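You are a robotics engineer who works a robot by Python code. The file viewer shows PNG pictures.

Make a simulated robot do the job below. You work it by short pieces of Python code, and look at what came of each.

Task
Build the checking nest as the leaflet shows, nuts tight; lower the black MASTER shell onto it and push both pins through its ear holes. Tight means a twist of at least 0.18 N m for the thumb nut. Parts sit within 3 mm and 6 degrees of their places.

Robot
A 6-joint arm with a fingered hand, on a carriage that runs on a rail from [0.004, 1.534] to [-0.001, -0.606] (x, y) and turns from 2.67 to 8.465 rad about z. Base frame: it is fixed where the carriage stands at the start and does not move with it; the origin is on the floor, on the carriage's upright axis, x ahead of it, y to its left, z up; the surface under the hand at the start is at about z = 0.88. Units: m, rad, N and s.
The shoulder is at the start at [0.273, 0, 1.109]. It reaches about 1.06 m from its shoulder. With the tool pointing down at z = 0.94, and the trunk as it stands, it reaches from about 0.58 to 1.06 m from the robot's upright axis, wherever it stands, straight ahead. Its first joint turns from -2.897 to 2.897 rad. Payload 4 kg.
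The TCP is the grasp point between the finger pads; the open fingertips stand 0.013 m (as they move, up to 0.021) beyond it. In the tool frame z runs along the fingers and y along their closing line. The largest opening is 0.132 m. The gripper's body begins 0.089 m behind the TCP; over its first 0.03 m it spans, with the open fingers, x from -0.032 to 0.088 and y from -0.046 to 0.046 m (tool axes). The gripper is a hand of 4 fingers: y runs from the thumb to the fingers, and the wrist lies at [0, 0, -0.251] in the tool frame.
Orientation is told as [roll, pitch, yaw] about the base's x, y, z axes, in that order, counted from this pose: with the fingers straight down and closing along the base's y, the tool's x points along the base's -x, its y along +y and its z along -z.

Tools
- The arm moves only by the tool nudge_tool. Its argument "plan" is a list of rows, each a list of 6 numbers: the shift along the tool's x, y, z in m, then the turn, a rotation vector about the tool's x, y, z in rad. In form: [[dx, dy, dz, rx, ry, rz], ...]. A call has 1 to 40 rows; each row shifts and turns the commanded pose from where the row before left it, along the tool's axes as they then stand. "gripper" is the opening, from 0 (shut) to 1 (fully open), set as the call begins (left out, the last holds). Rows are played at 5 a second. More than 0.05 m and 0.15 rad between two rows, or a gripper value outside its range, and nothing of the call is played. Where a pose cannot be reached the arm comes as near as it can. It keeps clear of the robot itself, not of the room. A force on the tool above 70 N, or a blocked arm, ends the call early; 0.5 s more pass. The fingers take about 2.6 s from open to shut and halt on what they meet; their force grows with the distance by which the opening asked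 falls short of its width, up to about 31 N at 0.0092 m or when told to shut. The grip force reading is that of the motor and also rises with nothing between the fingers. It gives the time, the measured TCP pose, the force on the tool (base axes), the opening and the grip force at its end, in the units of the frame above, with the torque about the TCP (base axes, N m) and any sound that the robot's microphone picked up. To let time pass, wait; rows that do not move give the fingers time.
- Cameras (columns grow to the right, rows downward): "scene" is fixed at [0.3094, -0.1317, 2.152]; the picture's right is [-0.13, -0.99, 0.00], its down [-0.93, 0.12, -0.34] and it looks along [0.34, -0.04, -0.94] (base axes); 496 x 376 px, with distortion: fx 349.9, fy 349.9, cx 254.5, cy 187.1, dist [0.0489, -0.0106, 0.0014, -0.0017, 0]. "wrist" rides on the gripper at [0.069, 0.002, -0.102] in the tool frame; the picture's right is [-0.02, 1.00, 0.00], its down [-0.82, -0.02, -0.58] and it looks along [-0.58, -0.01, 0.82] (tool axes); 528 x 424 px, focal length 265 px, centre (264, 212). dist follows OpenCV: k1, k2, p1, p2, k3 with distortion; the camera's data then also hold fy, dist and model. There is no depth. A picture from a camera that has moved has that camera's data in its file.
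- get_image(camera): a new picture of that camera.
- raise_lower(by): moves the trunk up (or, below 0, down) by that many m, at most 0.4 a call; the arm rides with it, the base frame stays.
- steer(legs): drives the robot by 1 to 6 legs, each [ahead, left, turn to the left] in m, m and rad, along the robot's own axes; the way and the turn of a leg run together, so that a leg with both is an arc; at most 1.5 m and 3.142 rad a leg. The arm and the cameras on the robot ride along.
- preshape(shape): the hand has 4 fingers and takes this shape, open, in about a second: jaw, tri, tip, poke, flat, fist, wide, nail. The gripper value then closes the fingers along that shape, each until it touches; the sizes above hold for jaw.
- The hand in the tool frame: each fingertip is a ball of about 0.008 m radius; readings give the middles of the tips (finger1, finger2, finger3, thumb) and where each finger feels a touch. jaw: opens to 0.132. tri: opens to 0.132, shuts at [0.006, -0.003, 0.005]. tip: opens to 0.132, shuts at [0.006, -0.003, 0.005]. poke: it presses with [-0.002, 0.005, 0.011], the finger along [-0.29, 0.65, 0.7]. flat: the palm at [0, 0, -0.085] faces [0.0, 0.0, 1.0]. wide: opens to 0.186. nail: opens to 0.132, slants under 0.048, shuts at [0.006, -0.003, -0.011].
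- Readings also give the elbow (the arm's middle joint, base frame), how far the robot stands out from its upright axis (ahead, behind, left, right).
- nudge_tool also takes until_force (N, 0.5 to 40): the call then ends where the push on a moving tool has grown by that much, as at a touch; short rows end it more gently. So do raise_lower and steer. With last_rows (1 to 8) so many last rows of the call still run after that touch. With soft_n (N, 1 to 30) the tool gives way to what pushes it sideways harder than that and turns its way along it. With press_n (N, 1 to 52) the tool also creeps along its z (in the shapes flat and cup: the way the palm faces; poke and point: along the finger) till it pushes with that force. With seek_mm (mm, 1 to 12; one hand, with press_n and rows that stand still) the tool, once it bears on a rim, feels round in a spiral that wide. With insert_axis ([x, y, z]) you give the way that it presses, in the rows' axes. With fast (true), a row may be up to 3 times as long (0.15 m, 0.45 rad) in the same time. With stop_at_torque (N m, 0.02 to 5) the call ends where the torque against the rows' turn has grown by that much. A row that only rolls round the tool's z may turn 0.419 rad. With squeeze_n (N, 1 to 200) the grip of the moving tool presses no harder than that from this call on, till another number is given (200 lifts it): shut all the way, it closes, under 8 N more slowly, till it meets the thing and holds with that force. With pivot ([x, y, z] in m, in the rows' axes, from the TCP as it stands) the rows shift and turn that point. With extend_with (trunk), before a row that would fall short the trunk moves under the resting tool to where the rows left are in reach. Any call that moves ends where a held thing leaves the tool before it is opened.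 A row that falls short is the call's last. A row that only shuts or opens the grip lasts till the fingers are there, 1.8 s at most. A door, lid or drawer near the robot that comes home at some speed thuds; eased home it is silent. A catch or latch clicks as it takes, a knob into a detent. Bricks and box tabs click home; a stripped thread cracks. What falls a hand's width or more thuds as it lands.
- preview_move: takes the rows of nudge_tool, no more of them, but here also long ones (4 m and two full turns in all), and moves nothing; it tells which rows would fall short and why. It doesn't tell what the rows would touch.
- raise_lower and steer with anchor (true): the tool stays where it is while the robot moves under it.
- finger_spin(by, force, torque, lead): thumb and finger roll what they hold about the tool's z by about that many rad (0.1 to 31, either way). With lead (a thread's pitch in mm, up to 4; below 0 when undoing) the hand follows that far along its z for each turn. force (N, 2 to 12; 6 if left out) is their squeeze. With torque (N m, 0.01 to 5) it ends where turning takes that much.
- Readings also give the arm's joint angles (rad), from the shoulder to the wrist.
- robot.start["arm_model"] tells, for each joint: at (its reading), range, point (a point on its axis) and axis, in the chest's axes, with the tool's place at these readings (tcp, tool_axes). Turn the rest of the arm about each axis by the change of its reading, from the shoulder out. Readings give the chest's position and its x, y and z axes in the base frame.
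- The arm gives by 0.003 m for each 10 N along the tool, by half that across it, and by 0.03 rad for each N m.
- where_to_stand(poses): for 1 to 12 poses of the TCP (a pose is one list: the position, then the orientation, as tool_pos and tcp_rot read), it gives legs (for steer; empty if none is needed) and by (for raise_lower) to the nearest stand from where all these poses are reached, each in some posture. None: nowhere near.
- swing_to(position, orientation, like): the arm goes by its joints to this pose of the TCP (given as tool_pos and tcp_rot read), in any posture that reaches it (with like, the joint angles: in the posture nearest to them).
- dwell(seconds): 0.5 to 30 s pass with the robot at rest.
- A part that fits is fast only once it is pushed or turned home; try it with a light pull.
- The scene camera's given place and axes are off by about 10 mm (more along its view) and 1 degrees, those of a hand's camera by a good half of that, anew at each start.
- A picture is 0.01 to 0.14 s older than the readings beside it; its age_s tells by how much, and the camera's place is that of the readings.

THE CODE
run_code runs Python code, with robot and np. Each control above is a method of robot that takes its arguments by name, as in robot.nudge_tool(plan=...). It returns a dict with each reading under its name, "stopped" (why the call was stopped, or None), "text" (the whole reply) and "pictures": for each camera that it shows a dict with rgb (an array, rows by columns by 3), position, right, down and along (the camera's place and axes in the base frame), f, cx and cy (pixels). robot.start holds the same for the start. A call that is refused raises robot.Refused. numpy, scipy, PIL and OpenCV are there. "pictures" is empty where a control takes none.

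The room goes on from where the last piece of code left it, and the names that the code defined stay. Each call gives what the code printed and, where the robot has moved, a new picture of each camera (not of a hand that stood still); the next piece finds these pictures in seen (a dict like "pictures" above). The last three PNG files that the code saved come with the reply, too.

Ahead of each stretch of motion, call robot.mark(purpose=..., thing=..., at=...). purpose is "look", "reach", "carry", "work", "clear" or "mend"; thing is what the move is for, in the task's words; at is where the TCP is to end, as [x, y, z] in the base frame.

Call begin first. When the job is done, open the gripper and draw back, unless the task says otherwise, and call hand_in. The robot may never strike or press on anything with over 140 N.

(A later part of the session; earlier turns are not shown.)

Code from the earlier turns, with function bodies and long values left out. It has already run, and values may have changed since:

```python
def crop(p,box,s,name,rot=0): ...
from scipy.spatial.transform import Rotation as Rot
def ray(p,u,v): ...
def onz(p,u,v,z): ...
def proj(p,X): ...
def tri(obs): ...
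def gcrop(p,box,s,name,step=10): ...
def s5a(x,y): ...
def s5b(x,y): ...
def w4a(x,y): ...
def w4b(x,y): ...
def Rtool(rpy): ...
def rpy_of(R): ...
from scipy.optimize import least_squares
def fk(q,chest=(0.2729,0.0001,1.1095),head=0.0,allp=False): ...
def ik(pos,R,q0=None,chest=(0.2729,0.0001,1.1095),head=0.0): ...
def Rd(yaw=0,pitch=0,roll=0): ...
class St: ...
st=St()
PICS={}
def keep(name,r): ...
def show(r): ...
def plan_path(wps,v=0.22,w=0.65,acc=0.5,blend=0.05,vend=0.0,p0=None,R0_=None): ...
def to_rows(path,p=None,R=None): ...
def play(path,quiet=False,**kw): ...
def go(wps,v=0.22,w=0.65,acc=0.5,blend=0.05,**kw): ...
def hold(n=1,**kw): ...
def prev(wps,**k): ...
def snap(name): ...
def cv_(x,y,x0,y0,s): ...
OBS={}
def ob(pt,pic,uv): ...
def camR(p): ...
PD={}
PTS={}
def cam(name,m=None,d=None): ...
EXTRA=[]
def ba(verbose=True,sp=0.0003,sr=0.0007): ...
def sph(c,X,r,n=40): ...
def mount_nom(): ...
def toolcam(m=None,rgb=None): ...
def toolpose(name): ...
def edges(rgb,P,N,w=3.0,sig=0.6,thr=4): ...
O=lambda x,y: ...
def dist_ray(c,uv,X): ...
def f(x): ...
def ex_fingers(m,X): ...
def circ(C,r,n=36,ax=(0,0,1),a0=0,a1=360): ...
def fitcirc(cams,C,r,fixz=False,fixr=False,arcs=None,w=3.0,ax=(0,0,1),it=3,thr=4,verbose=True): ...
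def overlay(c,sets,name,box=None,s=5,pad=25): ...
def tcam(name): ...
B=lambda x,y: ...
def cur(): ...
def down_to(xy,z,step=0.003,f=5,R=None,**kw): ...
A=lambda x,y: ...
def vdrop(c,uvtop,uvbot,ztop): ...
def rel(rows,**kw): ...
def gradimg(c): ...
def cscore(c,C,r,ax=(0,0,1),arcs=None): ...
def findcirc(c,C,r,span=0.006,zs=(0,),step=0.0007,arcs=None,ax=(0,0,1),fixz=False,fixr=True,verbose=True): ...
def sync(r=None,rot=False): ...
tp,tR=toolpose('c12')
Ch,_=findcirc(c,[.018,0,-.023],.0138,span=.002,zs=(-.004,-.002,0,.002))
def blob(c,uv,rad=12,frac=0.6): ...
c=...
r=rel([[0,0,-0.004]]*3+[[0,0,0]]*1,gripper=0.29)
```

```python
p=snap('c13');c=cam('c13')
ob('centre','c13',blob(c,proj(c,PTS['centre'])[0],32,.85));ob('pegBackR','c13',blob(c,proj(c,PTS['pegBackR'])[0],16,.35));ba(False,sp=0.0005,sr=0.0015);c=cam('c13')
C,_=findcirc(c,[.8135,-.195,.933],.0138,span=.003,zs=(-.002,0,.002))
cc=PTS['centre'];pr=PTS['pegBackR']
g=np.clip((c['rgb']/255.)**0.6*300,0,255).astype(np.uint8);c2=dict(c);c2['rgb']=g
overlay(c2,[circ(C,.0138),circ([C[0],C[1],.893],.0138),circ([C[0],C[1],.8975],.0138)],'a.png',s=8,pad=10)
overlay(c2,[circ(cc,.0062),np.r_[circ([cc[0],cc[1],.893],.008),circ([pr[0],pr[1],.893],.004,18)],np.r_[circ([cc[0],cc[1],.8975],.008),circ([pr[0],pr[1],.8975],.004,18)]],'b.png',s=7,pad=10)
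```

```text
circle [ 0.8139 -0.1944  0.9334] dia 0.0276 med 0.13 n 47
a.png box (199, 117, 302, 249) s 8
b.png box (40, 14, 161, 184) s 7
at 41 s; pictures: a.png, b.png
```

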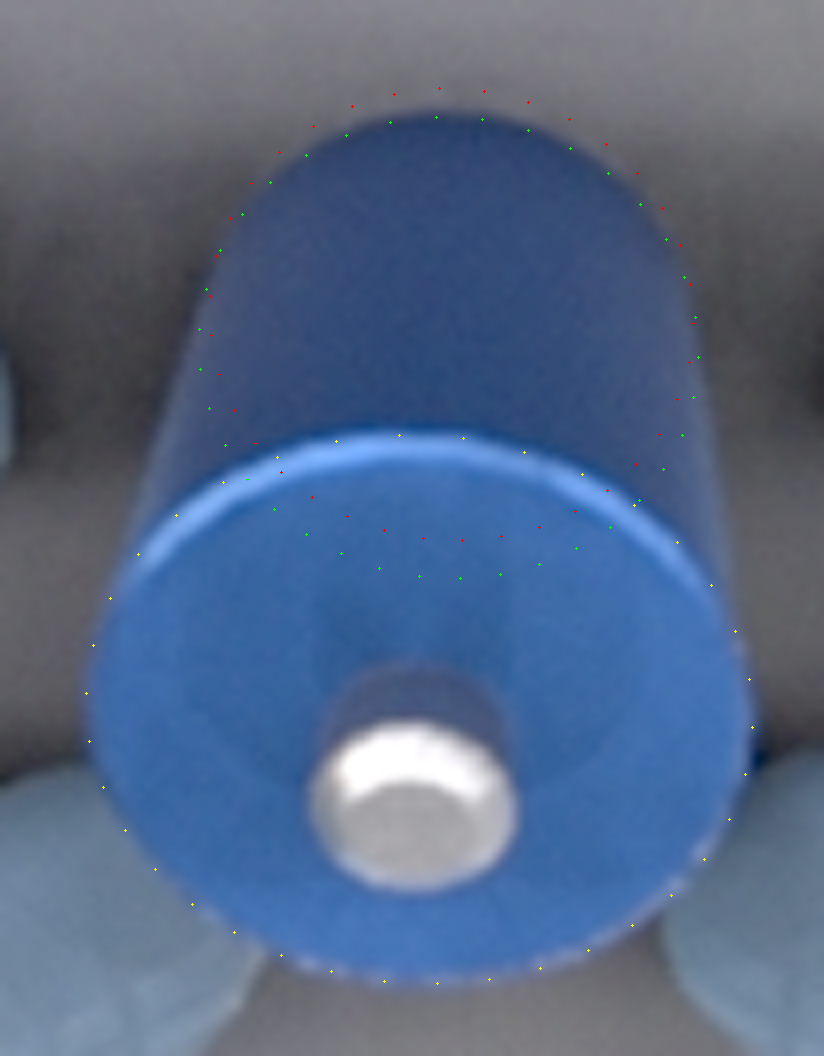

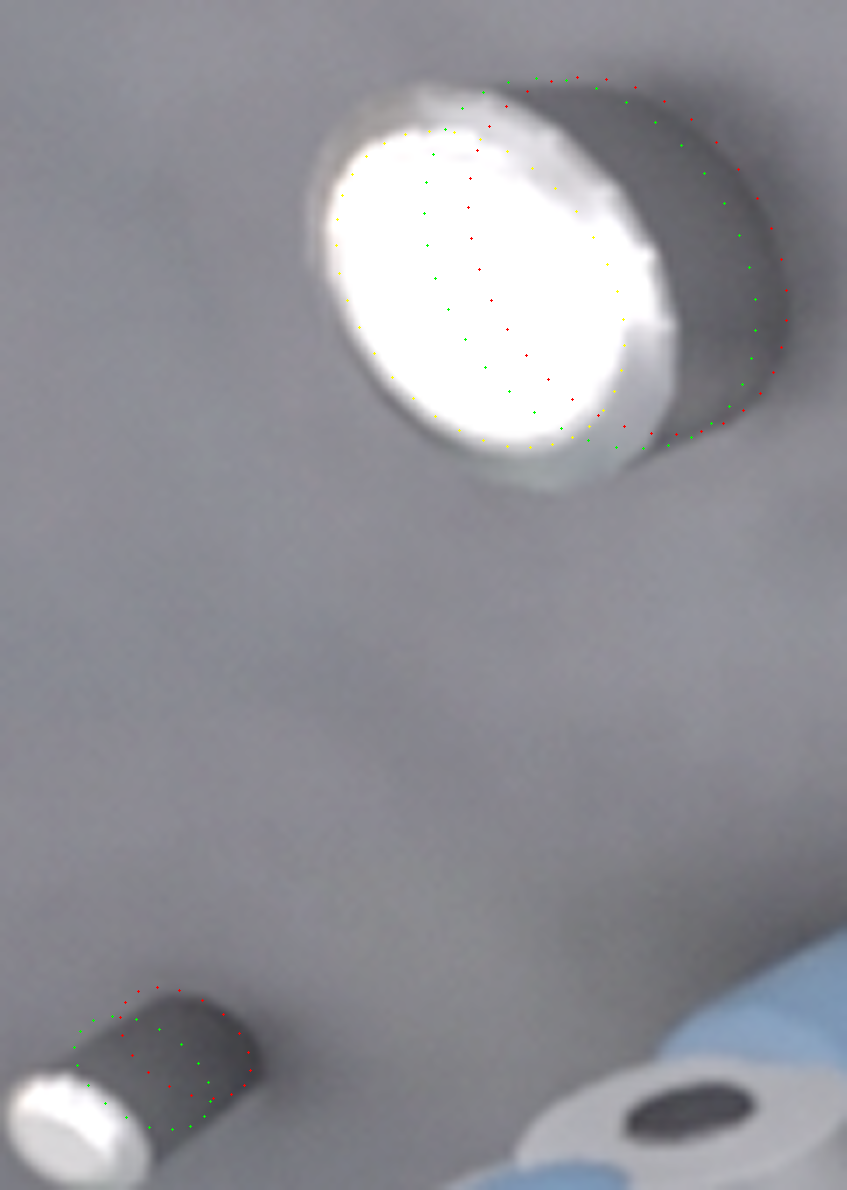

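```python
st.cp=np.array([0.8315,-0.195,0.9098-0.004]);
r=go([((0.8325,-0.1948,0.955),Rd())],v=0.1)
r=hold(1,gripper=0.03);print(r['fingertips'])
p=snap('c14');tp,tR=toolpose('c14');print(tp)
robot.mark(purpose='work',thing='blue riser',at=[0.832,-0.195,0.945])
r=down_to(st.cp[:2],0.94,step=0.002,f=5);z0=r['tool_pos'][2]
r=hold(8,press_n=45);print(r['fingertips'])
p=snap('c15');tp,tR=toolpose('c15');print(tp)
```

```text
t 42.7 pos [0.8318, -0.1949, 0.9551] rot [-0.001, -0.002, 0.001] F [0.8, -0.2, -0.8] T [-0.01, -0.03, -0.01] w 0.038 gf 0.2 stop None
    joints allow a turn about the tool's z of: [4.887, -1.047]
t 44.6 pos [0.8315, -0.195, 0.9551] rot [-0.001, -0.001, 0.001] F [-0.5, -0.3, 0.2] T [-0.05, -0.03, -0.02] w 0.0037 gf 0.1 stop None
    mean force: [0.08, 0.15, 0.14]
    joints allow a turn about the tool's z of: [4.887, -1.047]
[[0.0181, 0.0047, 0.0033], [-0.0183, 0.0067, 0.0037], [-0.0176, -0.006, 0.0035], [0.0177, -0.0078, 0.0039]]
[ 0.8324 -0.1947  0.9556]
t 46.2 pos [0.8321, -0.1961, 0.9493] rot [0.001, -0.001, -0.001] F [0.1, 0.0, 1.2] T [0.06, 0.05, -0.01] w 0.005 gf 0.0 stop stopped in row 6: the force on the tool changed by as much as was asked; the commanded pose now lies on the row's line, as far along as the tool got
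    touch: [[0.0191, 0.0074, 0.0129], -, -, -]
    joints allow a turn about the tool's z of: [4.887, -1.047]
    stopped in row 6: the force on the tool changed by as much as was asked; the commanded pose now lies on the row's line, as far along as the tool got
t 48.0 pos [0.8318, -0.1957, 0.9473] rot [-0.012, 0.01, 0.01] F [0.2, 0.3, 43.8] T [-0.09, 0.73, -0.01] w 0.0088 gf 5.0 stop None
    mean force: [-0.17, 0.01, 32.26]
    touch: [[0.0176, 0.0061, 0.0095], -, -, [0.0169, -0.0073, 0.0115]]
    joints allow a turn about the tool's z of: [4.887, -1.047]
[[0.0181, 0.0088, 0.002], [-0.0178, 0.0053, 0.004], [-0.018, -0.0058, 0.003], [0.0183, -0.0074, 0.0021]]
[ 0.832  -0.1949  0.9473]
at 48 s; pictures: scene, wrist
```

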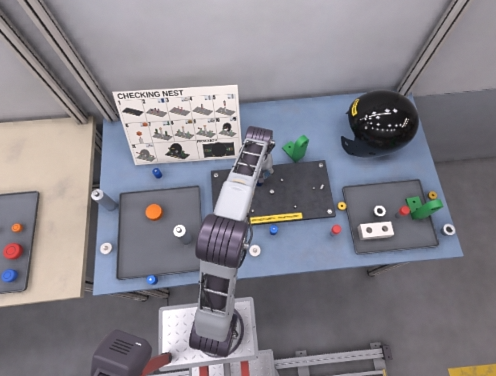

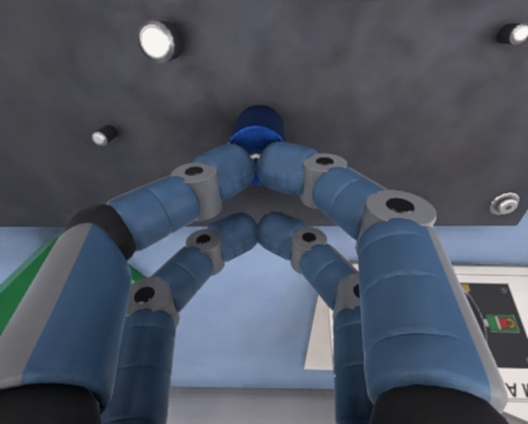

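```python
r=rel([[0,0,-0.009]]*3);print(r['fingertips'])
r=hold(1,gripper=0.26)
r=go([((0.8325,-0.1948,0.925),Rd())],v=0.08)
r=hold(1,gripper=0.0)
if r['finger_force']<20: r=hold(1)
p=snap('c16');c=cam('c16');findcirc(c,[.8135,-.195,.933],.0138,span=.003,zs=(-.003,0,.003))
robot.mark(purpose='work',thing='blue riser',at=[0.832,-0.195,0.926])
r=rel([[0,0,-0.002]]*2+[[0,0,0]]*2)
p=snap('c17');c=cam('c17');findcirc(c,[.8135,-.195,.935],.0138,span=.003,zs=(-.003,0,.003))
```

```text
t 49.5 pos [0.8323, -0.195, 0.9545] rot [-0.003, 0.008, 0.008] F [0.3, 0.3, 0.7] T [-0.01, 0.02, -0.03] w 0.003 gf 0.0 stop stopped in row 3: the held thing left the tool; the commanded pose is now the measured one
    joints allow a turn about the tool's z of: [4.887, -1.047]
    stopped in row 3: the held thing left the tool; the commanded pose is now the measured one
[[0.0175, 0.0096, 0.0054], [-0.0184, 0.0089, 0.005], [-0.0177, -0.0096, 0.0052], [0.0178, -0.0087, 0.005]]
t 50.4 pos [0.8324, -0.195, 0.9544] rot [-0.003, 0.008, 0.008] F [0.3, 0.7, -0.2] T [0.01, -0.01, 0.02] w 0.0331 gf 0.1 stop None
    mean force: [0.02, -0.09, 0.28]
    joints allow a turn about the tool's z of: [4.887, -1.047]
t 51.5 pos [0.8317, -0.1931, 0.9251] rot [-0.003, 0.008, 0.008] F [-0.8, -0.6, 0.3] T [0.02, 0.03, -0.01] w 0.0334 gf 0.0 stop None
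    joints allow a turn about the tool's z of: [4.887, -1.047]
t 52.6 pos [0.8316, -0.1931, 0.9251] rot [-0.003, 0.008, 0.008] F [0.2, -0.1, 0.9] T [-0.02, 0.0, 0.01] w 0.0205 gf 0.1 stop None
    mean force: [-0.05, -0.43, -0.06]
    joints allow a turn about the tool's z of: [4.887, -1.047]
t 53.3 pos [0.8317, -0.1931, 0.9252] rot [-0.003, 0.008, 0.008] F [0.9, -0.6, 1.1] T [0.01, -0.01, -0.01] w 0.0143 gf 21.0 stop None
    mean force: [-0.05, 0.5, -0.1]
    touch: [[0.0189, 0.0121, 0.0057], -, -, [0.0186, -0.015, 0.005]]
    joints allow a turn about the tool's z of: [4.887, -1.047]
circle [ 0.8136 -0.1947  0.9344] dia 0.0276 med 0.09 n 44
t 54.2 pos [0.8317, -0.1949, 0.9295] rot [-0.003, 0.008, 0.008] F [-0.9, 0.3, -0.2] T [0.0, 0.01, -0.03] w 0.0147 gf 31.0 stop None
    mean force: [-0.11, 0.19, -0.04]
    touch: [[0.019, 0.013, 0.0042], -, -, [0.0176, -0.0148, 0.0044]]
    joints allow a turn about the tool's z of: [4.887, -1.047]
circle [ 0.8137 -0.1966  0.9389] dia 0.0276 med 0.19 n 33
at 54 s; pictures: scene, wrist
```

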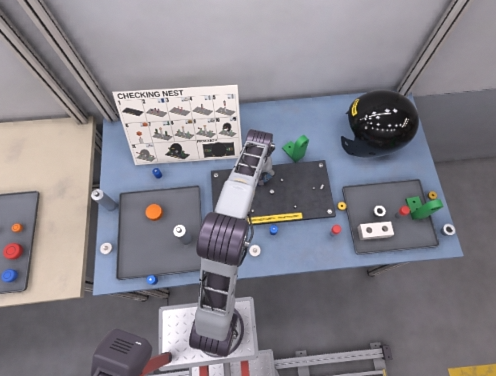

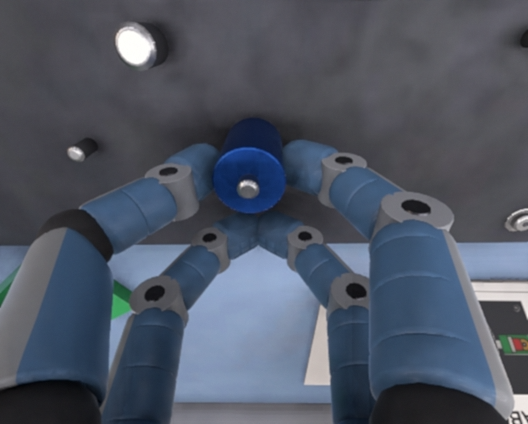

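```python
st.cR=Rtool([-0.003,0.008,0.008])
robot.mark(purpose='carry',thing='blue riser',at=[0.832,-0.195,0.924])
r=down_to(st.cp[:2],0.919,step=0.002,f=5,R=Rd())
crop(PICS['r2h'],(140,345,380,424),6,'a.png',2)
crop(PICS['leaf1'],(130,365,375,424),6,'b.png',2)
print(PICS['r2h4']['rgb'].shape)
crop(PICS['r2h3'],(140,370,380,424),6,'c.png',2)
```

```text
t 56.0 pos [0.8311, -0.1937, 0.9246] rot [-0.005, 0.002, 0.0] F [0.7, -0.1, 1.3] T [-0.01, 0.06, 0.0] w 0.0147 gf 31.1 stop stopped in row 6: the force on the tool changed by as much as was asked; the commanded pose now lies on the row's line, as far along as the tool got
    touch: [[0.019, 0.0131, 0.0037], -, -, [0.0173, -0.0149, 0.0039]]
    joints allow a turn about the tool's z of: [4.887, -1.047]
    stopped in row 6: the force on the tool changed by as much as was asked; the commanded pose now lies on the row's line, as far along as the tool got
(424, 528, 3)
at 56 s; pictures: scene, wrist, a.png, b.png, c.png
```

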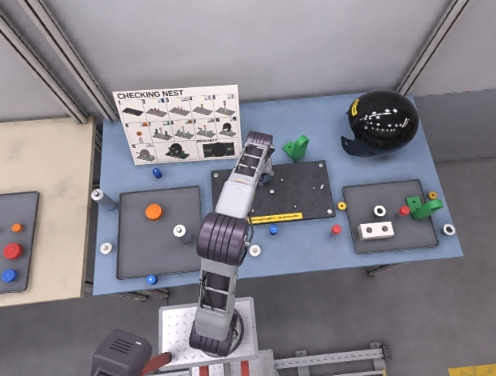

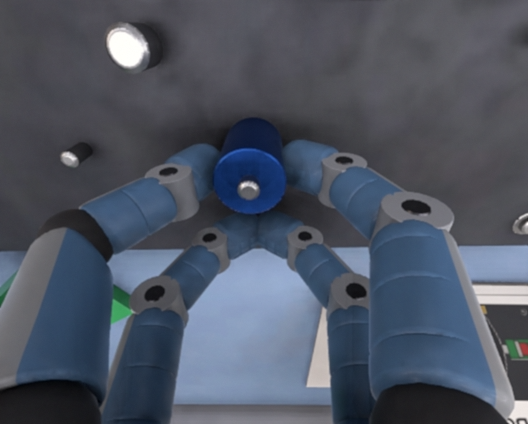

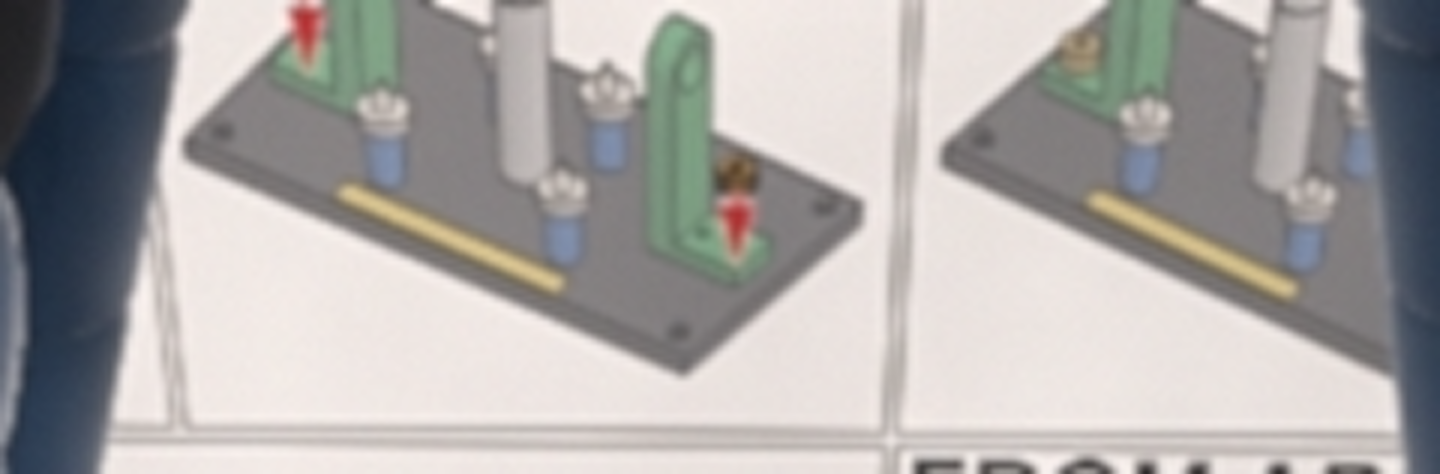

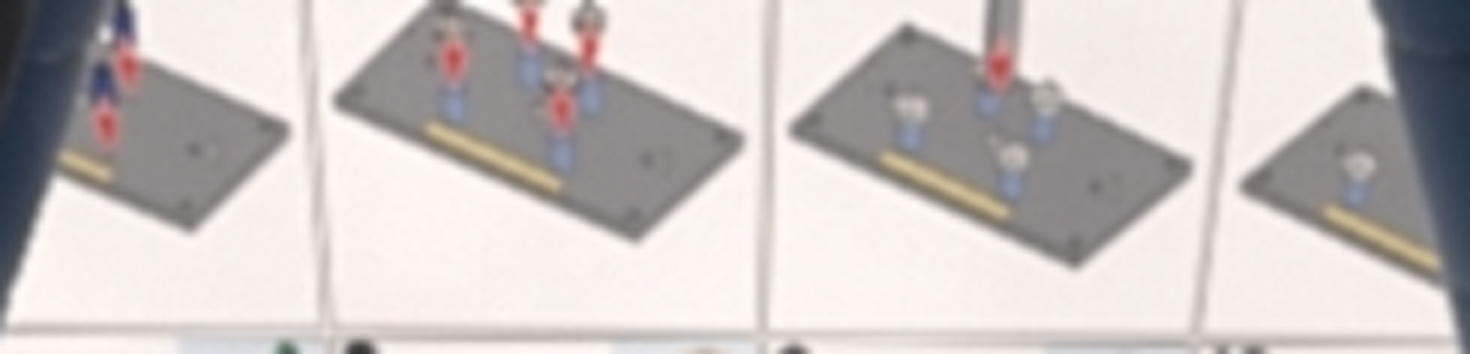

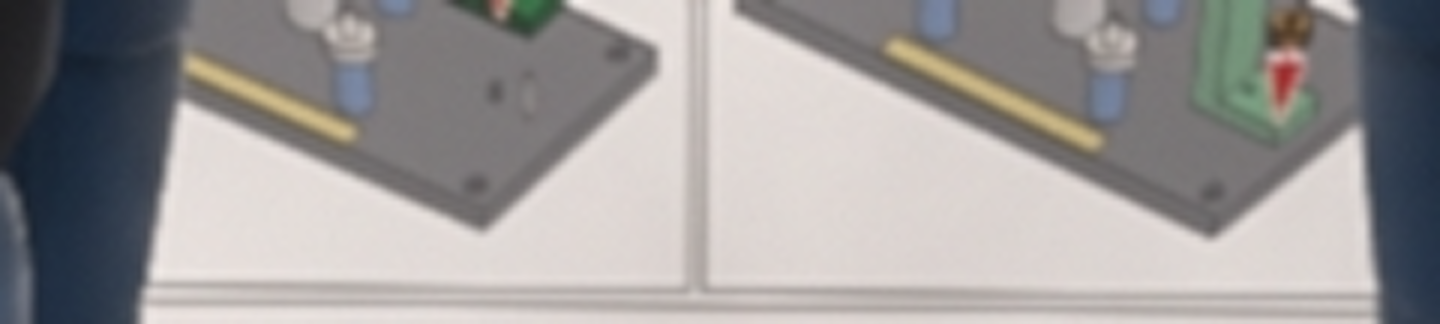

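```python
PX=0.018
def tcp_for(xy,z,yaw=0.0,px=PX):
    return np.array([xy[0]+px*np.cos(yaw),xy[1]+px*np.sin(yaw),z])
robot.mark(purpose='clear',thing='blue riser',at=[0.832,-0.195,0.97])
r=hold(1,gripper=0.36)
R1=np.array([0.8942,0.188])
robot.mark(purpose='reach',thing='blue riser',at=[0.912,0.188,0.912])
r=go([(st.cp+[0,0,0.06],Rd()),(tcp_for(R1,0.985),Rd()),(tcp_for(R1,0.952),Rd())],v=0.24,blend=0.04)
p=snap('r1h');tp,tR=toolpose('r1h');print(tp,rpy_of(tR),st.cp)
c=cam('r1h');C,_=findcirc(c,[*R1,.9165],.0138,span=.004,zs=(0,));print(tR.T@(C-tp))
print('leaflet edge',onz(c,255,200,.882))
overlay(c,[circ(C,.0138),circ([C[0],C[1],.88],.0138)],'a.png',s=5,pad=70)
```

```text
t 57.6 pos [0.831, -0.1936, 0.9243] rot [-0.005, 0.001, 0.0] F [-0.2, 0.7, -0.2] T [-0.03, -0.03, -0.03] w 0.0497 gf 0.0 stop None
    mean force: [0.12, 0.01, 0.69]
    joints allow a turn about the tool's z of: [4.887, -1.047]
t 60.8 pos [0.9159, 0.1892, 0.9522] rot [0.003, -0.002, -0.012] F [-0.5, -0.2, 0.0] T [-0.02, -0.01, 0.0] w 0.0473 gf 0.1 stop None
    joints allow a turn about the tool's z of: [4.189, -1.745]
[0.9164 0.1884 0.9522] [ 0.0028 -0.0005 -0.0122] [0.9122 0.188  0.952 ]
circle [0.8948 0.1891 0.9154] dia 0.0276 med 0.14 n 47
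[0.0216 0.0003 0.0368]
leaflet edge [0.9572 0.1841 0.882 ]
a.png box (158, 19, 352, 227) s 5
at 61 s; pictures: scene, wrist, a.png
```

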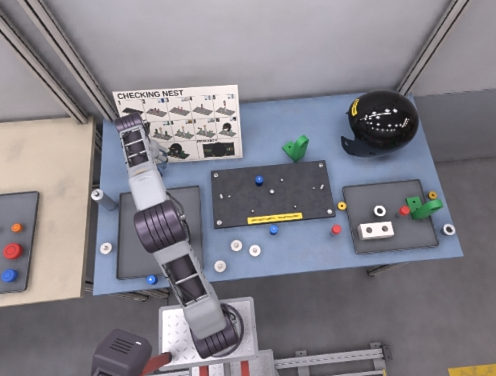

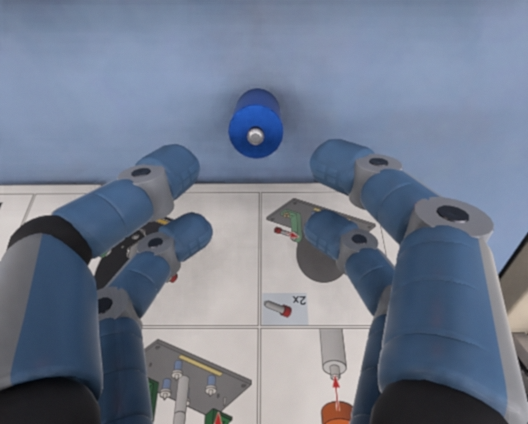

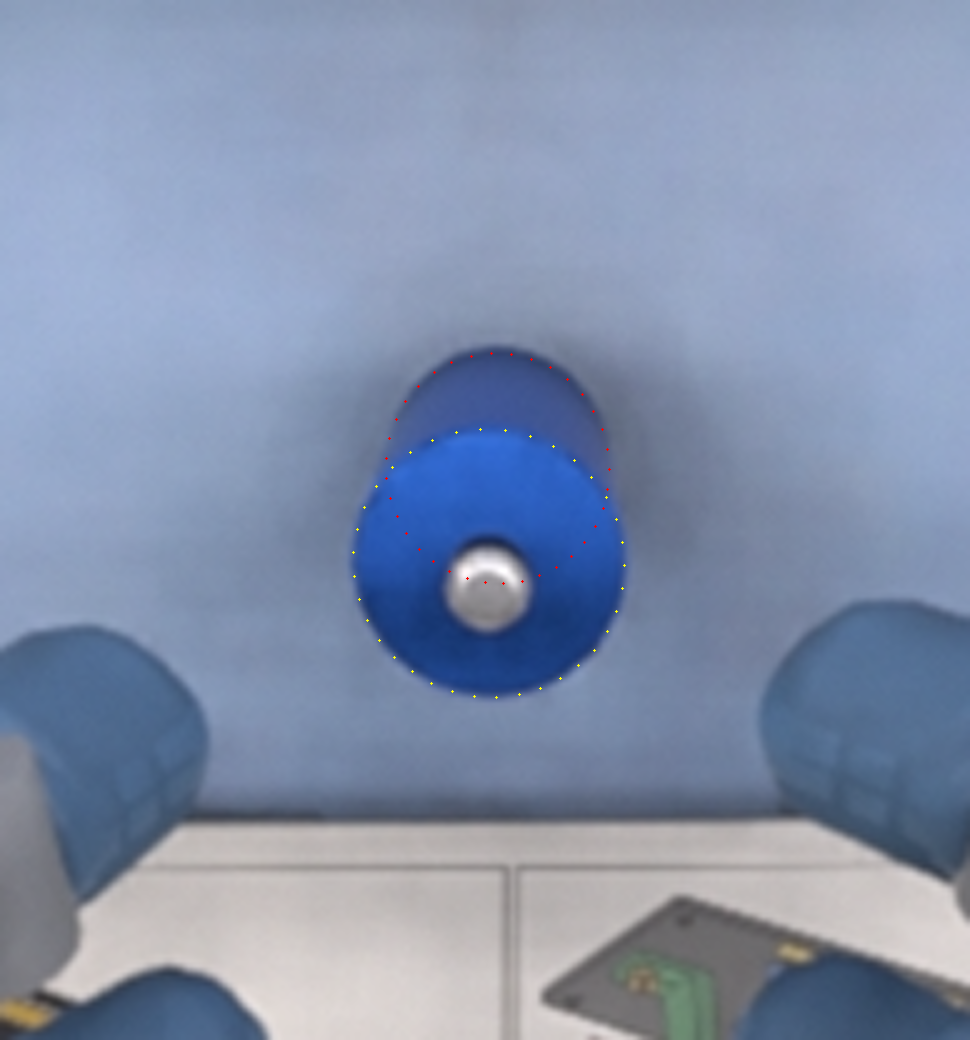

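```python
def resync(name):
    tp,tR=toolpose(name);p=PICS[name]
    st.cp=(tp+p['tp'])/2;st.cR=Rot.from_matrix(np.array([tR,tR,p['tR']])).mean().as_matrix()
def grip(maxn=3):
    r=hold(1,gripper=0.0,quiet=True)
    for i in range(maxn):
        if r['finger_force']>=18: break
        r=hold(1,quiet=True)
    show(r);return r
resync('r1h')
r=go([(tcp_for(C,0.93),Rd()),(tcp_for(C,0.912),Rd())],v=0.1,blend=0.01,gripper=0.3)
r=grip()
p=snap('r1g');tp,tR=toolpose('r1g');c=tcam('r1g');Ch,_=findcirc(c,[.018,0,-.005],.0138,span=.003,zs=(-.002,0,.002));print(tp,tp+tR@Ch)
PR=PTS['pegBackR'].copy()
robot.mark(purpose='carry',thing='blue riser',at=[0.832,-0.2825,0.928])
r=go([(st.cp+[-0.005,0,0.085],Rd()),(tcp_for(PR+[0.004,0,0],0.997),Rd()),(tcp_for(PR,0.95),Rd())],v=0.24,blend=0.04)
p=snap('d1');tp,tR=toolpose('d1');c=tcam('d1');Ch,_=findcirc(c,Ch,.0138,span=.003,zs=(-.002,0,.002));print(tp,rpy_of(tR),tp+tR@Ch)
Cb,_=fitcirc([c],Ch+[0,0,.0365],.0138,fixr=True,fixz=True,arcs=[[(-70,70)]]);print(tp+tR@Cb)
c=cam('d1');C0,_=findcirc(c,[.8137,-.1947,.933],.0138,span=.003,zs=(-.002,0,.002))
overlay(c,[circ(C0,.0138),circ([C0[0],C0[1],.893],.0138),circ([C0[0],C0[1],.897],.0138),np.array([PTS['centre']])],'a.png',s=6,pad=20)
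```

```text
t 62.0 pos [0.9148, 0.1889, 0.9122] rot [0.002, -0.002, -0.001] F [-0.4, -0.4, 0.8] T [-0.01, -0.02, 0.0] w 0.0402 gf 0.0 stop None
    joints allow a turn about the tool's z of: [4.189, -1.745]
t 64.0 pos [0.9148, 0.1889, 0.912] rot [0.002, -0.004, -0.001] F [0.0, 0.1, -0.1] T [0.0, 0.01, 0.0] w 0.0148 gf 21.8 stop None
    mean force: [-0.01, 0.36, 0.14]
    touch: [[0.0206, 0.0135, 0.0053], -, -, [0.0187, -0.0126, 0.005]]
    joints allow a turn about the tool's z of: [4.189, -1.745]
circle [ 0.0208  0.0009 -0.0047] dia 0.0276 med 0.22 n 47
[0.914  0.1867 0.9127] [0.8931 0.1877 0.9173]
t 67.6 pos [0.8342, -0.2835, 0.9493] rot [0.002, -0.004, -0.001] F [-0.1, -0.2, -0.5] T [0.01, -0.04, 0.02] w 0.0149 gf 31.3 stop None
    touch: [[0.0195, 0.015, 0.0036], -, -, [0.0191, -0.0122, 0.0039]]
    joints allow a turn about the tool's z of: [5.061, -0.873]
circle [ 0.0221  0.0016 -0.0065] dia 0.0276 med 0.17 n 47
[ 0.8332 -0.2865  0.9498] [ 0.0006 -0.0031 -0.002 ] [ 0.8111 -0.2848  0.9563]
circle [0.021  0.0014 0.03  ] dia 0.0276 med 0.17 n 19
[ 0.8122 -0.285   0.9198]
circle [ 0.8145 -0.1951  0.9317] dia 0.0276 med 0.14 n 42
a.png box (342, 12, 510, 194) s 6
at 68 s; pictures: scene, wrist, a.png
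```

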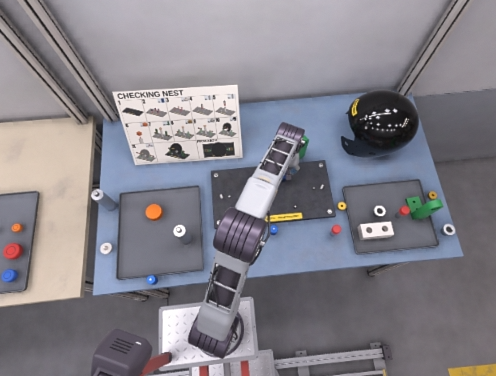

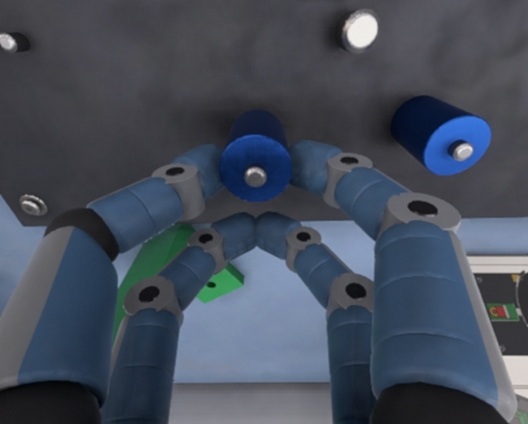

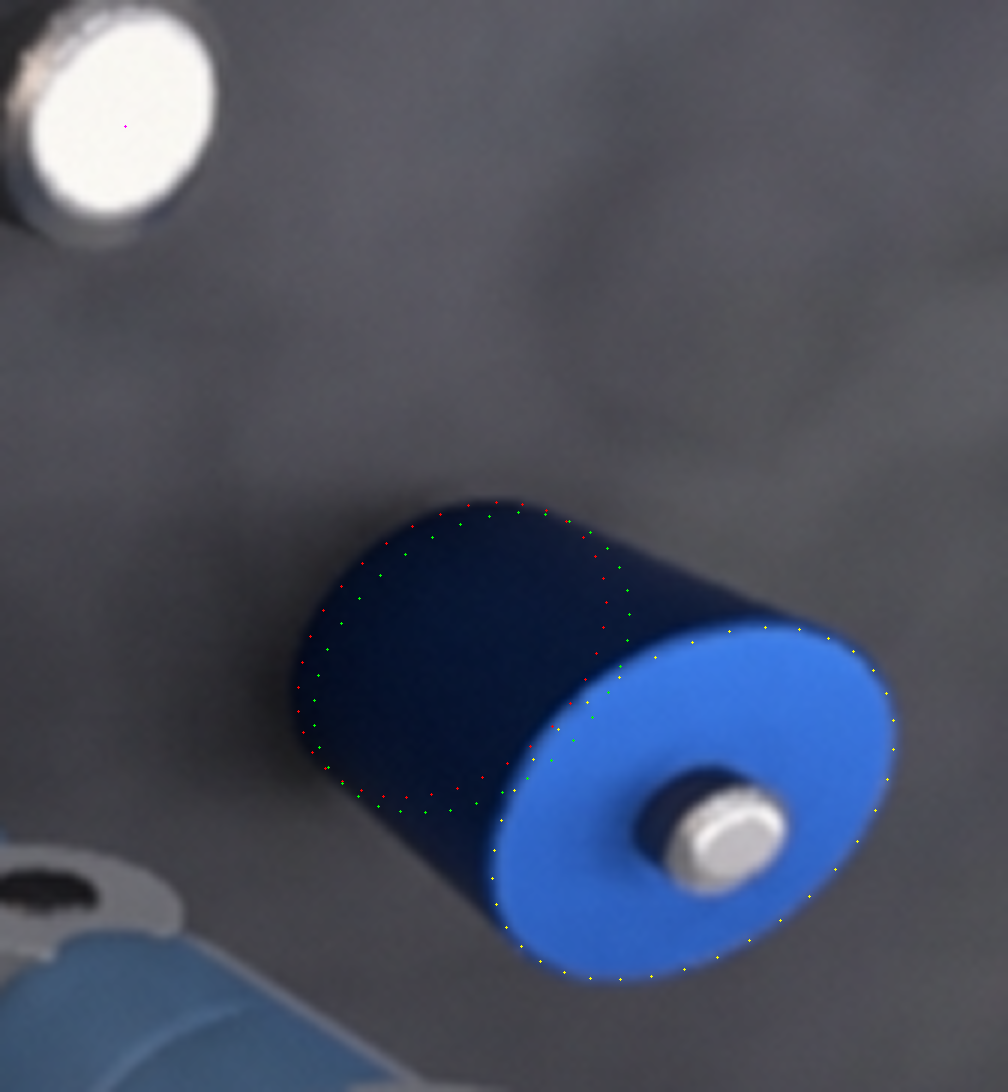

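```python
def ba(verbose=False,sp=0.0009,sr=0.0015):
    from scipy.sparse import lil_matrix
    names=[k for k in OBS if len(OBS[k])>=2];pics=sorted({q for k in names for q in OBS[k]})
    X0=[PTS[k] if k in PTS else tri([(cam(q),*uv) for q,uv in OBS[k].items()])[0] for k in names]
    x0=np.r_[st.mount,np.ravel([PD.get(q,np.zeros(6)) for q in pics]),np.ravel(X0)]
    I=np.array([(pics.index(q),i) for i,k in enumerate(names) for q in OBS[k]]);UV=np.array([uv for k in names for uv in OBS[k].values()])
    Rn=Rot.from_matrix(np.array([camR(PICS[q]) for q in pics])).as_matrix();Pn=np.array([PICS[q]['position'] for q in pics]);npi=len(pics)
    def rep(x):
        m=x[:6];D=x[6:6+6*npi].reshape(-1,6);X=x[6+6*npi:].reshape(-1,3)
        pos=Pn+Rn@m[3:6]+D[:,3:];R=Rot.from_rotvec(D[:,:3]).as_matrix()@Rn@Rot.from_rotvec(m[:3]).as_matrix()
        c=np.einsum('nij,ni->nj',R[I[:,0]],X[I[:,1]]-pos[I[:,0]])
        return c[:,:2]/c[:,2:]*264.6+[263.5,211.5]-UV,m,D,X
    def f(x):
        e,m,D,X=rep(x)
        return np.r_[e.ravel()/0.4,m[:3]/0.012,m[3:]/0.005,(D/np.r_[[sr]*3,[sp]*3]).ravel(),np.concatenate([g(m,dict(zip(names,X))) for g in EXTRA])]
    s=least_squares(f,x0,loss='soft_l1',f_scale=2,x_scale=0.001,max_nfev=30)
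    e,m,D,X=rep(s.x);st.mount=m
    for i,q in enumerate(pics): PD[q]=D[i]
    for k,x in zip(names,X): PTS[k]=x
    if verbose:
        print('mount',m,'rms',np.sqrt((e**2).mean()))
        for i,k in enumerate(names): print(k,PTS[k],len(OBS[k]),np.abs(e[I[:,1]==i]).max().round(2))
def locate(name,obs,sp=0.001,sr=0.0015):
    # refine one picture's pose from known landmarks {name:uv}
    def f(d):
        c=cam(name,d=d);return np.r_[np.concatenate([(proj(c,PTS[k])[0]-uv)/0.5 for k,uv in obs.items()]),d/np.r_[[sr]*3,[sp]*3]]
    s=least_squares(f,np.zeros(6),x_scale=.001,loss='soft_l1',f_scale=2);PD[name]=s.x;print('pose fix',s.x,'res',(s.fun[:-6]*.5).round(1))
c=cam('d1')
ob('centre','d1',blob(c,proj(c,PTS['centre'])[0],32,.85))
ob('spigBL','d1',cv_(737,834,342,12,6));ob('spigBL','c13',cv_(413,829,199,117,8))
ba(True)
tp,tR=toolpose('d1');c=tcam('d1');print(PD['d1'],tp)
Cb,_=fitcirc([c],Ch+[0,0,.0385],.0138,fixr=True,fixz=True,arcs=[[(-70,70)]]);print('bottom',tp+tR@Cb,'peg',PTS['pegBackR'])
```

```text
mount [-0.0033 -0.0079  0.0015  0.0046 -0.0015  0.0053] rms 1.1435189157492704
screwTL [ 0.8668 -0.0339  0.8969] 6 0.54
screwBL [ 0.6754 -0.0331  0.8994] 2 0.02
centre [ 0.7707 -0.2381  0.9096] 14 1.08
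pegBackL [ 0.8138 -0.1947  0.9064] 4 0.11
pegBackR [ 0.814  -0.2826  0.9042] 13 13.37
pegFrontL [ 0.7038 -0.1592  0.9052] 3 0.1
dowelL [ 0.7713 -0.0787  0.9018] 5 0.31
studL [ 0.7716 -0.0488  0.9195] 4 0.3
riser1top [0.8935 0.1872 0.9232] 3 0.1
riser2top [0.8726 0.0463 0.9223] 3 0.15
pad2 [ 0.5847 -0.0853  0.9122] 2 0.04
pad3 [ 0.5601 -0.146   0.9154] 2 0.15
pad4 [ 0.5206 -0.0243  0.9113] 2 0.09
leafBR [ 0.9334 -0.1437  0.8831] 3 0.35
cornerTL [ 0.8852 -0.0152  0.8923] 5 0.41
label1 [ 0.6587 -0.1355  0.8965] 2 0.24
label2 [ 0.6829 -0.1367  0.8944] 2 0.16
spigBL [ 0.8143 -0.1949  0.9387] 2 0.18
[ 0.0003 -0.0002 -0.0002  0.0004  0.0002  0.0013] [ 0.8336 -0.2862  0.9511]
circle [0.0205 0.0013 0.032 ] dia 0.0276 med 0.11 n 19
bottom [ 0.8132 -0.2849  0.9191] peg [ 0.814  -0.2826  0.9042]
at 68 s; pictures: none, as the robot has not moved
```

```python
def prune(th=3):
    for k in OBS:
        if k in PTS:
            for q in list(OBS[k]):
                if np.abs(proj(cam(q),PTS[k])[0]-OBS[k][q]).max()>th: print('drop',k,q);del OBS[k][q]
prune();ba()
tp,tR=toolpose('d1');B=tp+tR@Cb;d=PTS['pegBackR']-B;print(d)
def seat(dxy,dz_hover,dz_max,f=6,R=None):
    R=st.cR if R is None else R
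    p0=st.cp.copy();xy=p0[:2]+dxy;path=[]
    n1=max(2,int(np.ceil(dz_hover/0.005)))
    for k in range(1,n1+1):
        a=min(1,k/max(1,n1-1));path.append((np.r_[p0[:2]+a*np.array(dxy),p0[2]-dz_hover*k/n1],R))
    n2=int(np.ceil((dz_max-dz_hover)/0.003))
    for k in range(1,n2+1): path.append((np.r_[xy,p0[2]-dz_hover-(dz_max-dz_hover)*k/n2],R))
    return play(path,until_force=f)
robot.mark(purpose='work',thing='blue riser',at=[0.834,-0.283,0.926])
r=seat(d[:2],0.012,0.032)
p=snap('d2');c=cam('d2');C,_=findcirc(c,[.814,-.2826,.933],.0138,span=.003,zs=(-.002,0,.002,.006,.01))
```

```text
drop pegBackR c6
[ 0.0005  0.0034 -0.0142]
t 70.0 pos [0.8338, -0.2821, 0.9261] rot [0.0, -0.002, -0.001] F [1.0, -1.0, 0.5] T [-0.02, 0.03, 0.01] w 0.0151 gf 31.5 stop stopped in row 9: the force on the tool changed by as much as was asked; the commanded pose now lies on the row's line, as far along as the tool got
    touch: [[0.0186, 0.0146, 0.0041], -, -, [0.019, -0.0119, 0.0041]]
    joints allow a turn about the tool's z of: [5.061, -0.873]
    stopped in row 9: the force on the tool changed by as much as was asked; the commanded pose now lies on the row's line, as far along as the tool got
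circle [ 0.8133 -0.282   0.9333] dia 0.0276 med 0.15 n 43
at 70 s; pictures: scene, wrist
```

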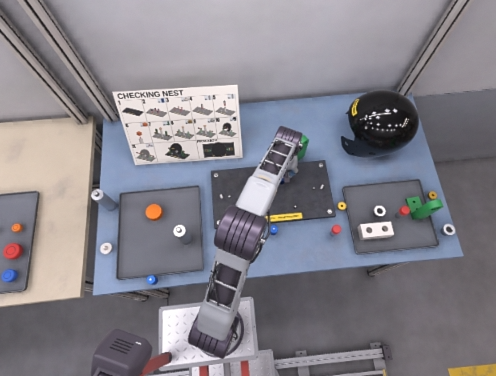

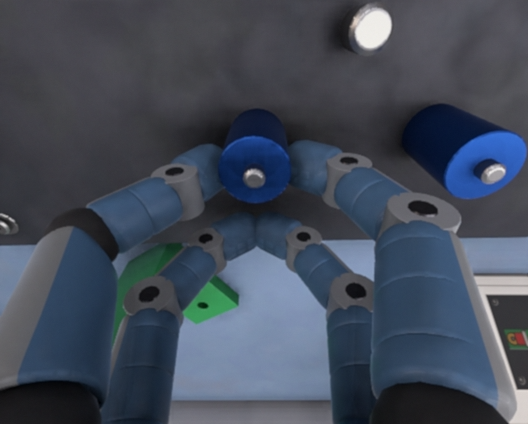

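```python
r=hold(5,press_n=20)
r=rel([[0,0,-0.004]]*3+[[0,0,-0.002],[0,0,0],[0,0,0]])
p=snap('d3');c=cam('d3');C,_=findcirc(c,[.814,-.2826,.933],.0138,span=.003,zs=(-.002,0,.002,.004,.006))
```

```text
t 71.2 pos [0.8346, -0.2826, 0.9248] rot [-0.002, 0.003, 0.0] F [-1.5, -2.2, 19.2] T [-0.02, 0.38, 0.02] w 0.0159 gf 31.0 stop None
    mean force: [0.01, -1.48, 14.17]
    touch: [[0.0185, 0.0132, 0.0026], -, -, [0.0186, -0.0125, 0.0038]]
    joints allow a turn about the tool's z of: [5.061, -0.873]
t 72.5 pos [0.8355, -0.2827, 0.9298] rot [-0.001, -0.005, 0.001] F [-0.9, -3.9, -0.8] T [-0.06, 0.02, 0.03] w 0.016 gf 30.9 stop None
    mean force: [-0.62, -2.71, -1.29]
    touch: [[0.019, 0.0146, 0.0046], -, -, [0.019, -0.0123, 0.0042]]
    joints allow a turn about the tool's z of: [5.061, -0.873]
circle [ 0.8134 -0.2802  0.9375] dia 0.0276 med 0.23 n 45
at 73 s; pictures: scene, wrist
```

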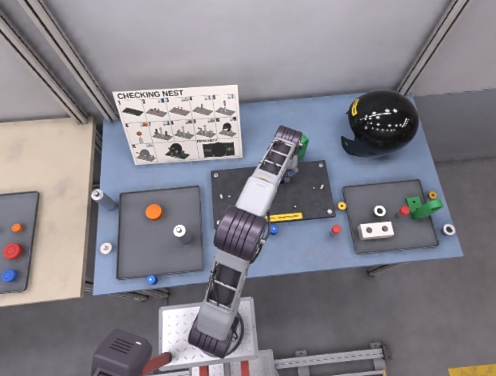

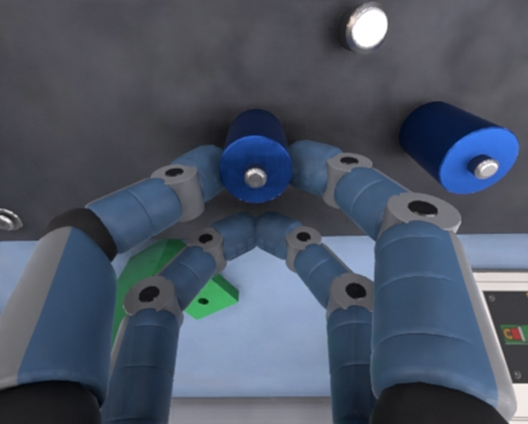

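```python
r=down_to(st.cp[:2]+[-.0008,-.001],0.919,step=0.003,f=6)
def release(g,n=0):
    r=hold(1,gripper=g,quiet=True);return r
robot.mark(purpose='clear',thing='blue riser',at=[0.83,-0.282,0.98])
release(0.33)
c=cam('start');R4=onz(c,*OBS['riser4top']['start'],.9228);R3=onz(c,*OBS['riser3top']['start'],.9228);print(R4,R3)
CH=tuple(st.last['chest position'])
for X in (R4,R3):
    for z in (.912,.96,1.0): print(ik(tcp_for(X,z),Rd(),chest=CH))
robot.mark(purpose='reach',thing='blue riser',at=list(map(float,tcp_for(R4,0.914))))
r=go([(st.cp+[0,0,0.065],Rd()),(tcp_for(R4,0.99),Rd()),(tcp_for(R4,0.955),Rd())],v=0.24,blend=0.04)
p=snap('r4h');tp,tR=toolpose('r4h');print(tp,rpy_of(tR),st.cp)
c=cam('r4h');C,_=findcirc(c,[*R4[:2],.9165],.0138,span=.006,zs=(0,));print(tR.T@(C-tp))
```

```text
t 73.9 pos [0.8343, -0.2823, 0.9263] rot [-0.001, -0.003, 0.003] F [0.9, -0.8, 1.1] T [0.01, 0.03, 0.02] w 0.016 gf 31.5 stop stopped in row 4: the force on the tool changed by as much as was asked; the commanded pose now lies on the row's line, as far along as the tool got
    touch: [[0.0184, 0.0151, 0.004], -, -, [0.0189, -0.0127, 0.0038]]
    joints allow a turn about the tool's z of: [5.061, -0.873]
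    stopped in row 4: the force on the tool changed by as much as was asked; the commanded pose now lies on the row's line, as far along as the tool got
[ 0.6247 -0.2256  0.9228] [0.4983 0.2055 0.9228]
(array([ 0.6011,  0.1143,  2.1788, -0.0001,  0.8484, -2.1718]), np.float64(9.132733477470088e-14))
(array([ 0.6011,  0.0512,  2.1077, -0.0001,  0.9826, -2.1718]), np.float64(2.391874727359942e-15))
(array([ 0.6011,  0.0104,  2.0384, -0.0001,  1.0926, -2.1718]), np.float64(1.8616051574613157e-14))
(array([-0.7999, -0.1263,  2.4489, -0.0001,  0.8189, -0.7707]), np.float64(3.1709739432319916e-09))
(array([-0.7999, -0.2016,  2.3665, -0.0001,  0.9765, -0.7707]), np.float64(5.17803580338665e-10))
(array([-0.7999, -0.2473,  2.2886, -0.0001,  1.1002, -0.7707]), np.float64(7.056837869695165e-11))
t 77.8 pos [0.6411, -0.228, 0.9537] rot [-0.001, -0.005, 0.003] F [-0.3, 0.0, -0.8] T [-0.02, 0.0, 0.02] w 0.0433 gf 0.0 stop None
    joints allow a turn about the tool's z of: [5.061, -0.698]
[ 0.6418 -0.2274  0.9542] [ 0.0019 -0.0022 -0.0006] [ 0.6427 -0.2256  0.955 ]
circle [ 0.6249 -0.2265  0.9174] dia 0.0276 med 0.26 n 46
[0.017  0.0008 0.0368]
at 78 s; pictures: scene, wrist
```

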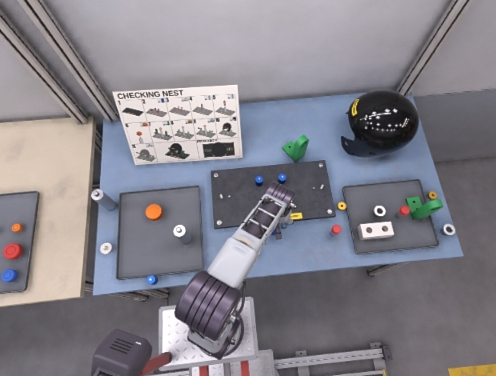

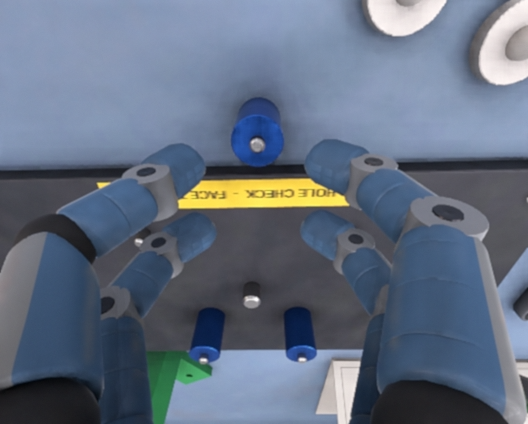

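```python
resync('r4h')
r=go([(tcp_for(C,0.93),Rd()),(tcp_for(C,0.914),Rd())],v=0.1,blend=0.01,gripper=0.3)
r=grip()
def inhand(name,C0=(.018,0,-.005),r=.0138,L=.0385,span=.004):
    c=tcam(name);Ch,_=findcirc(c,C0,r,span=span,zs=(-.003,0,.003),verbose=False)
    Cb,_=fitcirc([c],Ch+[0,0,L],r,fixr=True,fixz=True,arcs=[[(-70,70)]],verbose=False)
    print('in hand top',Ch,'bottom',Cb);return Ch,Cb
p=snap('r4g');inhand('r4g')
FR=np.array([0.704,-0.317])
robot.mark(purpose='carry',thing='blue riser',at=[0.722,-0.317,0.928])
r=go([(st.cp+[0.0,0,0.05],Rd()),(tcp_for(FR+[0,0.028],0.962),Rd())],v=0.2,blend=0.03)
p=snap('e1');Ch,Cb=inhand('e1')
gcrop(p,(150,40,528,330),4,'a.png',20)
```

```text
t 79.0 pos [0.6442, -0.2254, 0.9139] rot [-0.001, -0.005, 0.003] F [0.1, 1.1, 0.1] T [-0.01, 0.01, 0.0] w 0.0384 gf 0.1 stop None
    joints allow a turn about the tool's z of: [5.061, -0.698]
t 81.0 pos [0.6441, -0.2256, 0.914] rot [-0.001, -0.005, 0.003] F [0.0, 0.2, 0.1] T [-0.03, 0.02, 0.0] w 0.0145 gf 30.7 stop None
    mean force: [-0.25, -0.36, 0.09]
    touch: [[0.0189, 0.0151, 0.0049], -, -, [0.0189, -0.0131, 0.0047]]
    joints allow a turn about the tool's z of: [5.061, -0.698]
in hand top [ 0.0175  0.0008 -0.0021] bottom [0.0182 0.001  0.0364]
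t 82.7 pos [0.7231, -0.2884, 0.9615] rot [-0.001, -0.003, 0.003] F [-0.1, -0.2, -0.2] T [-0.01, 0.0, -0.01] w 0.0146 gf 31.0 stop None
    touch: [[0.0188, 0.0156, 0.005], -, -, [0.0194, -0.0137, 0.0039]]
    joints allow a turn about the tool's z of: [5.061, -0.698]
in hand top [ 0.0201  0.0013 -0.0048] bottom [0.0195 0.0012 0.0337]
at 83 s; pictures: scene, wrist, a.png
```

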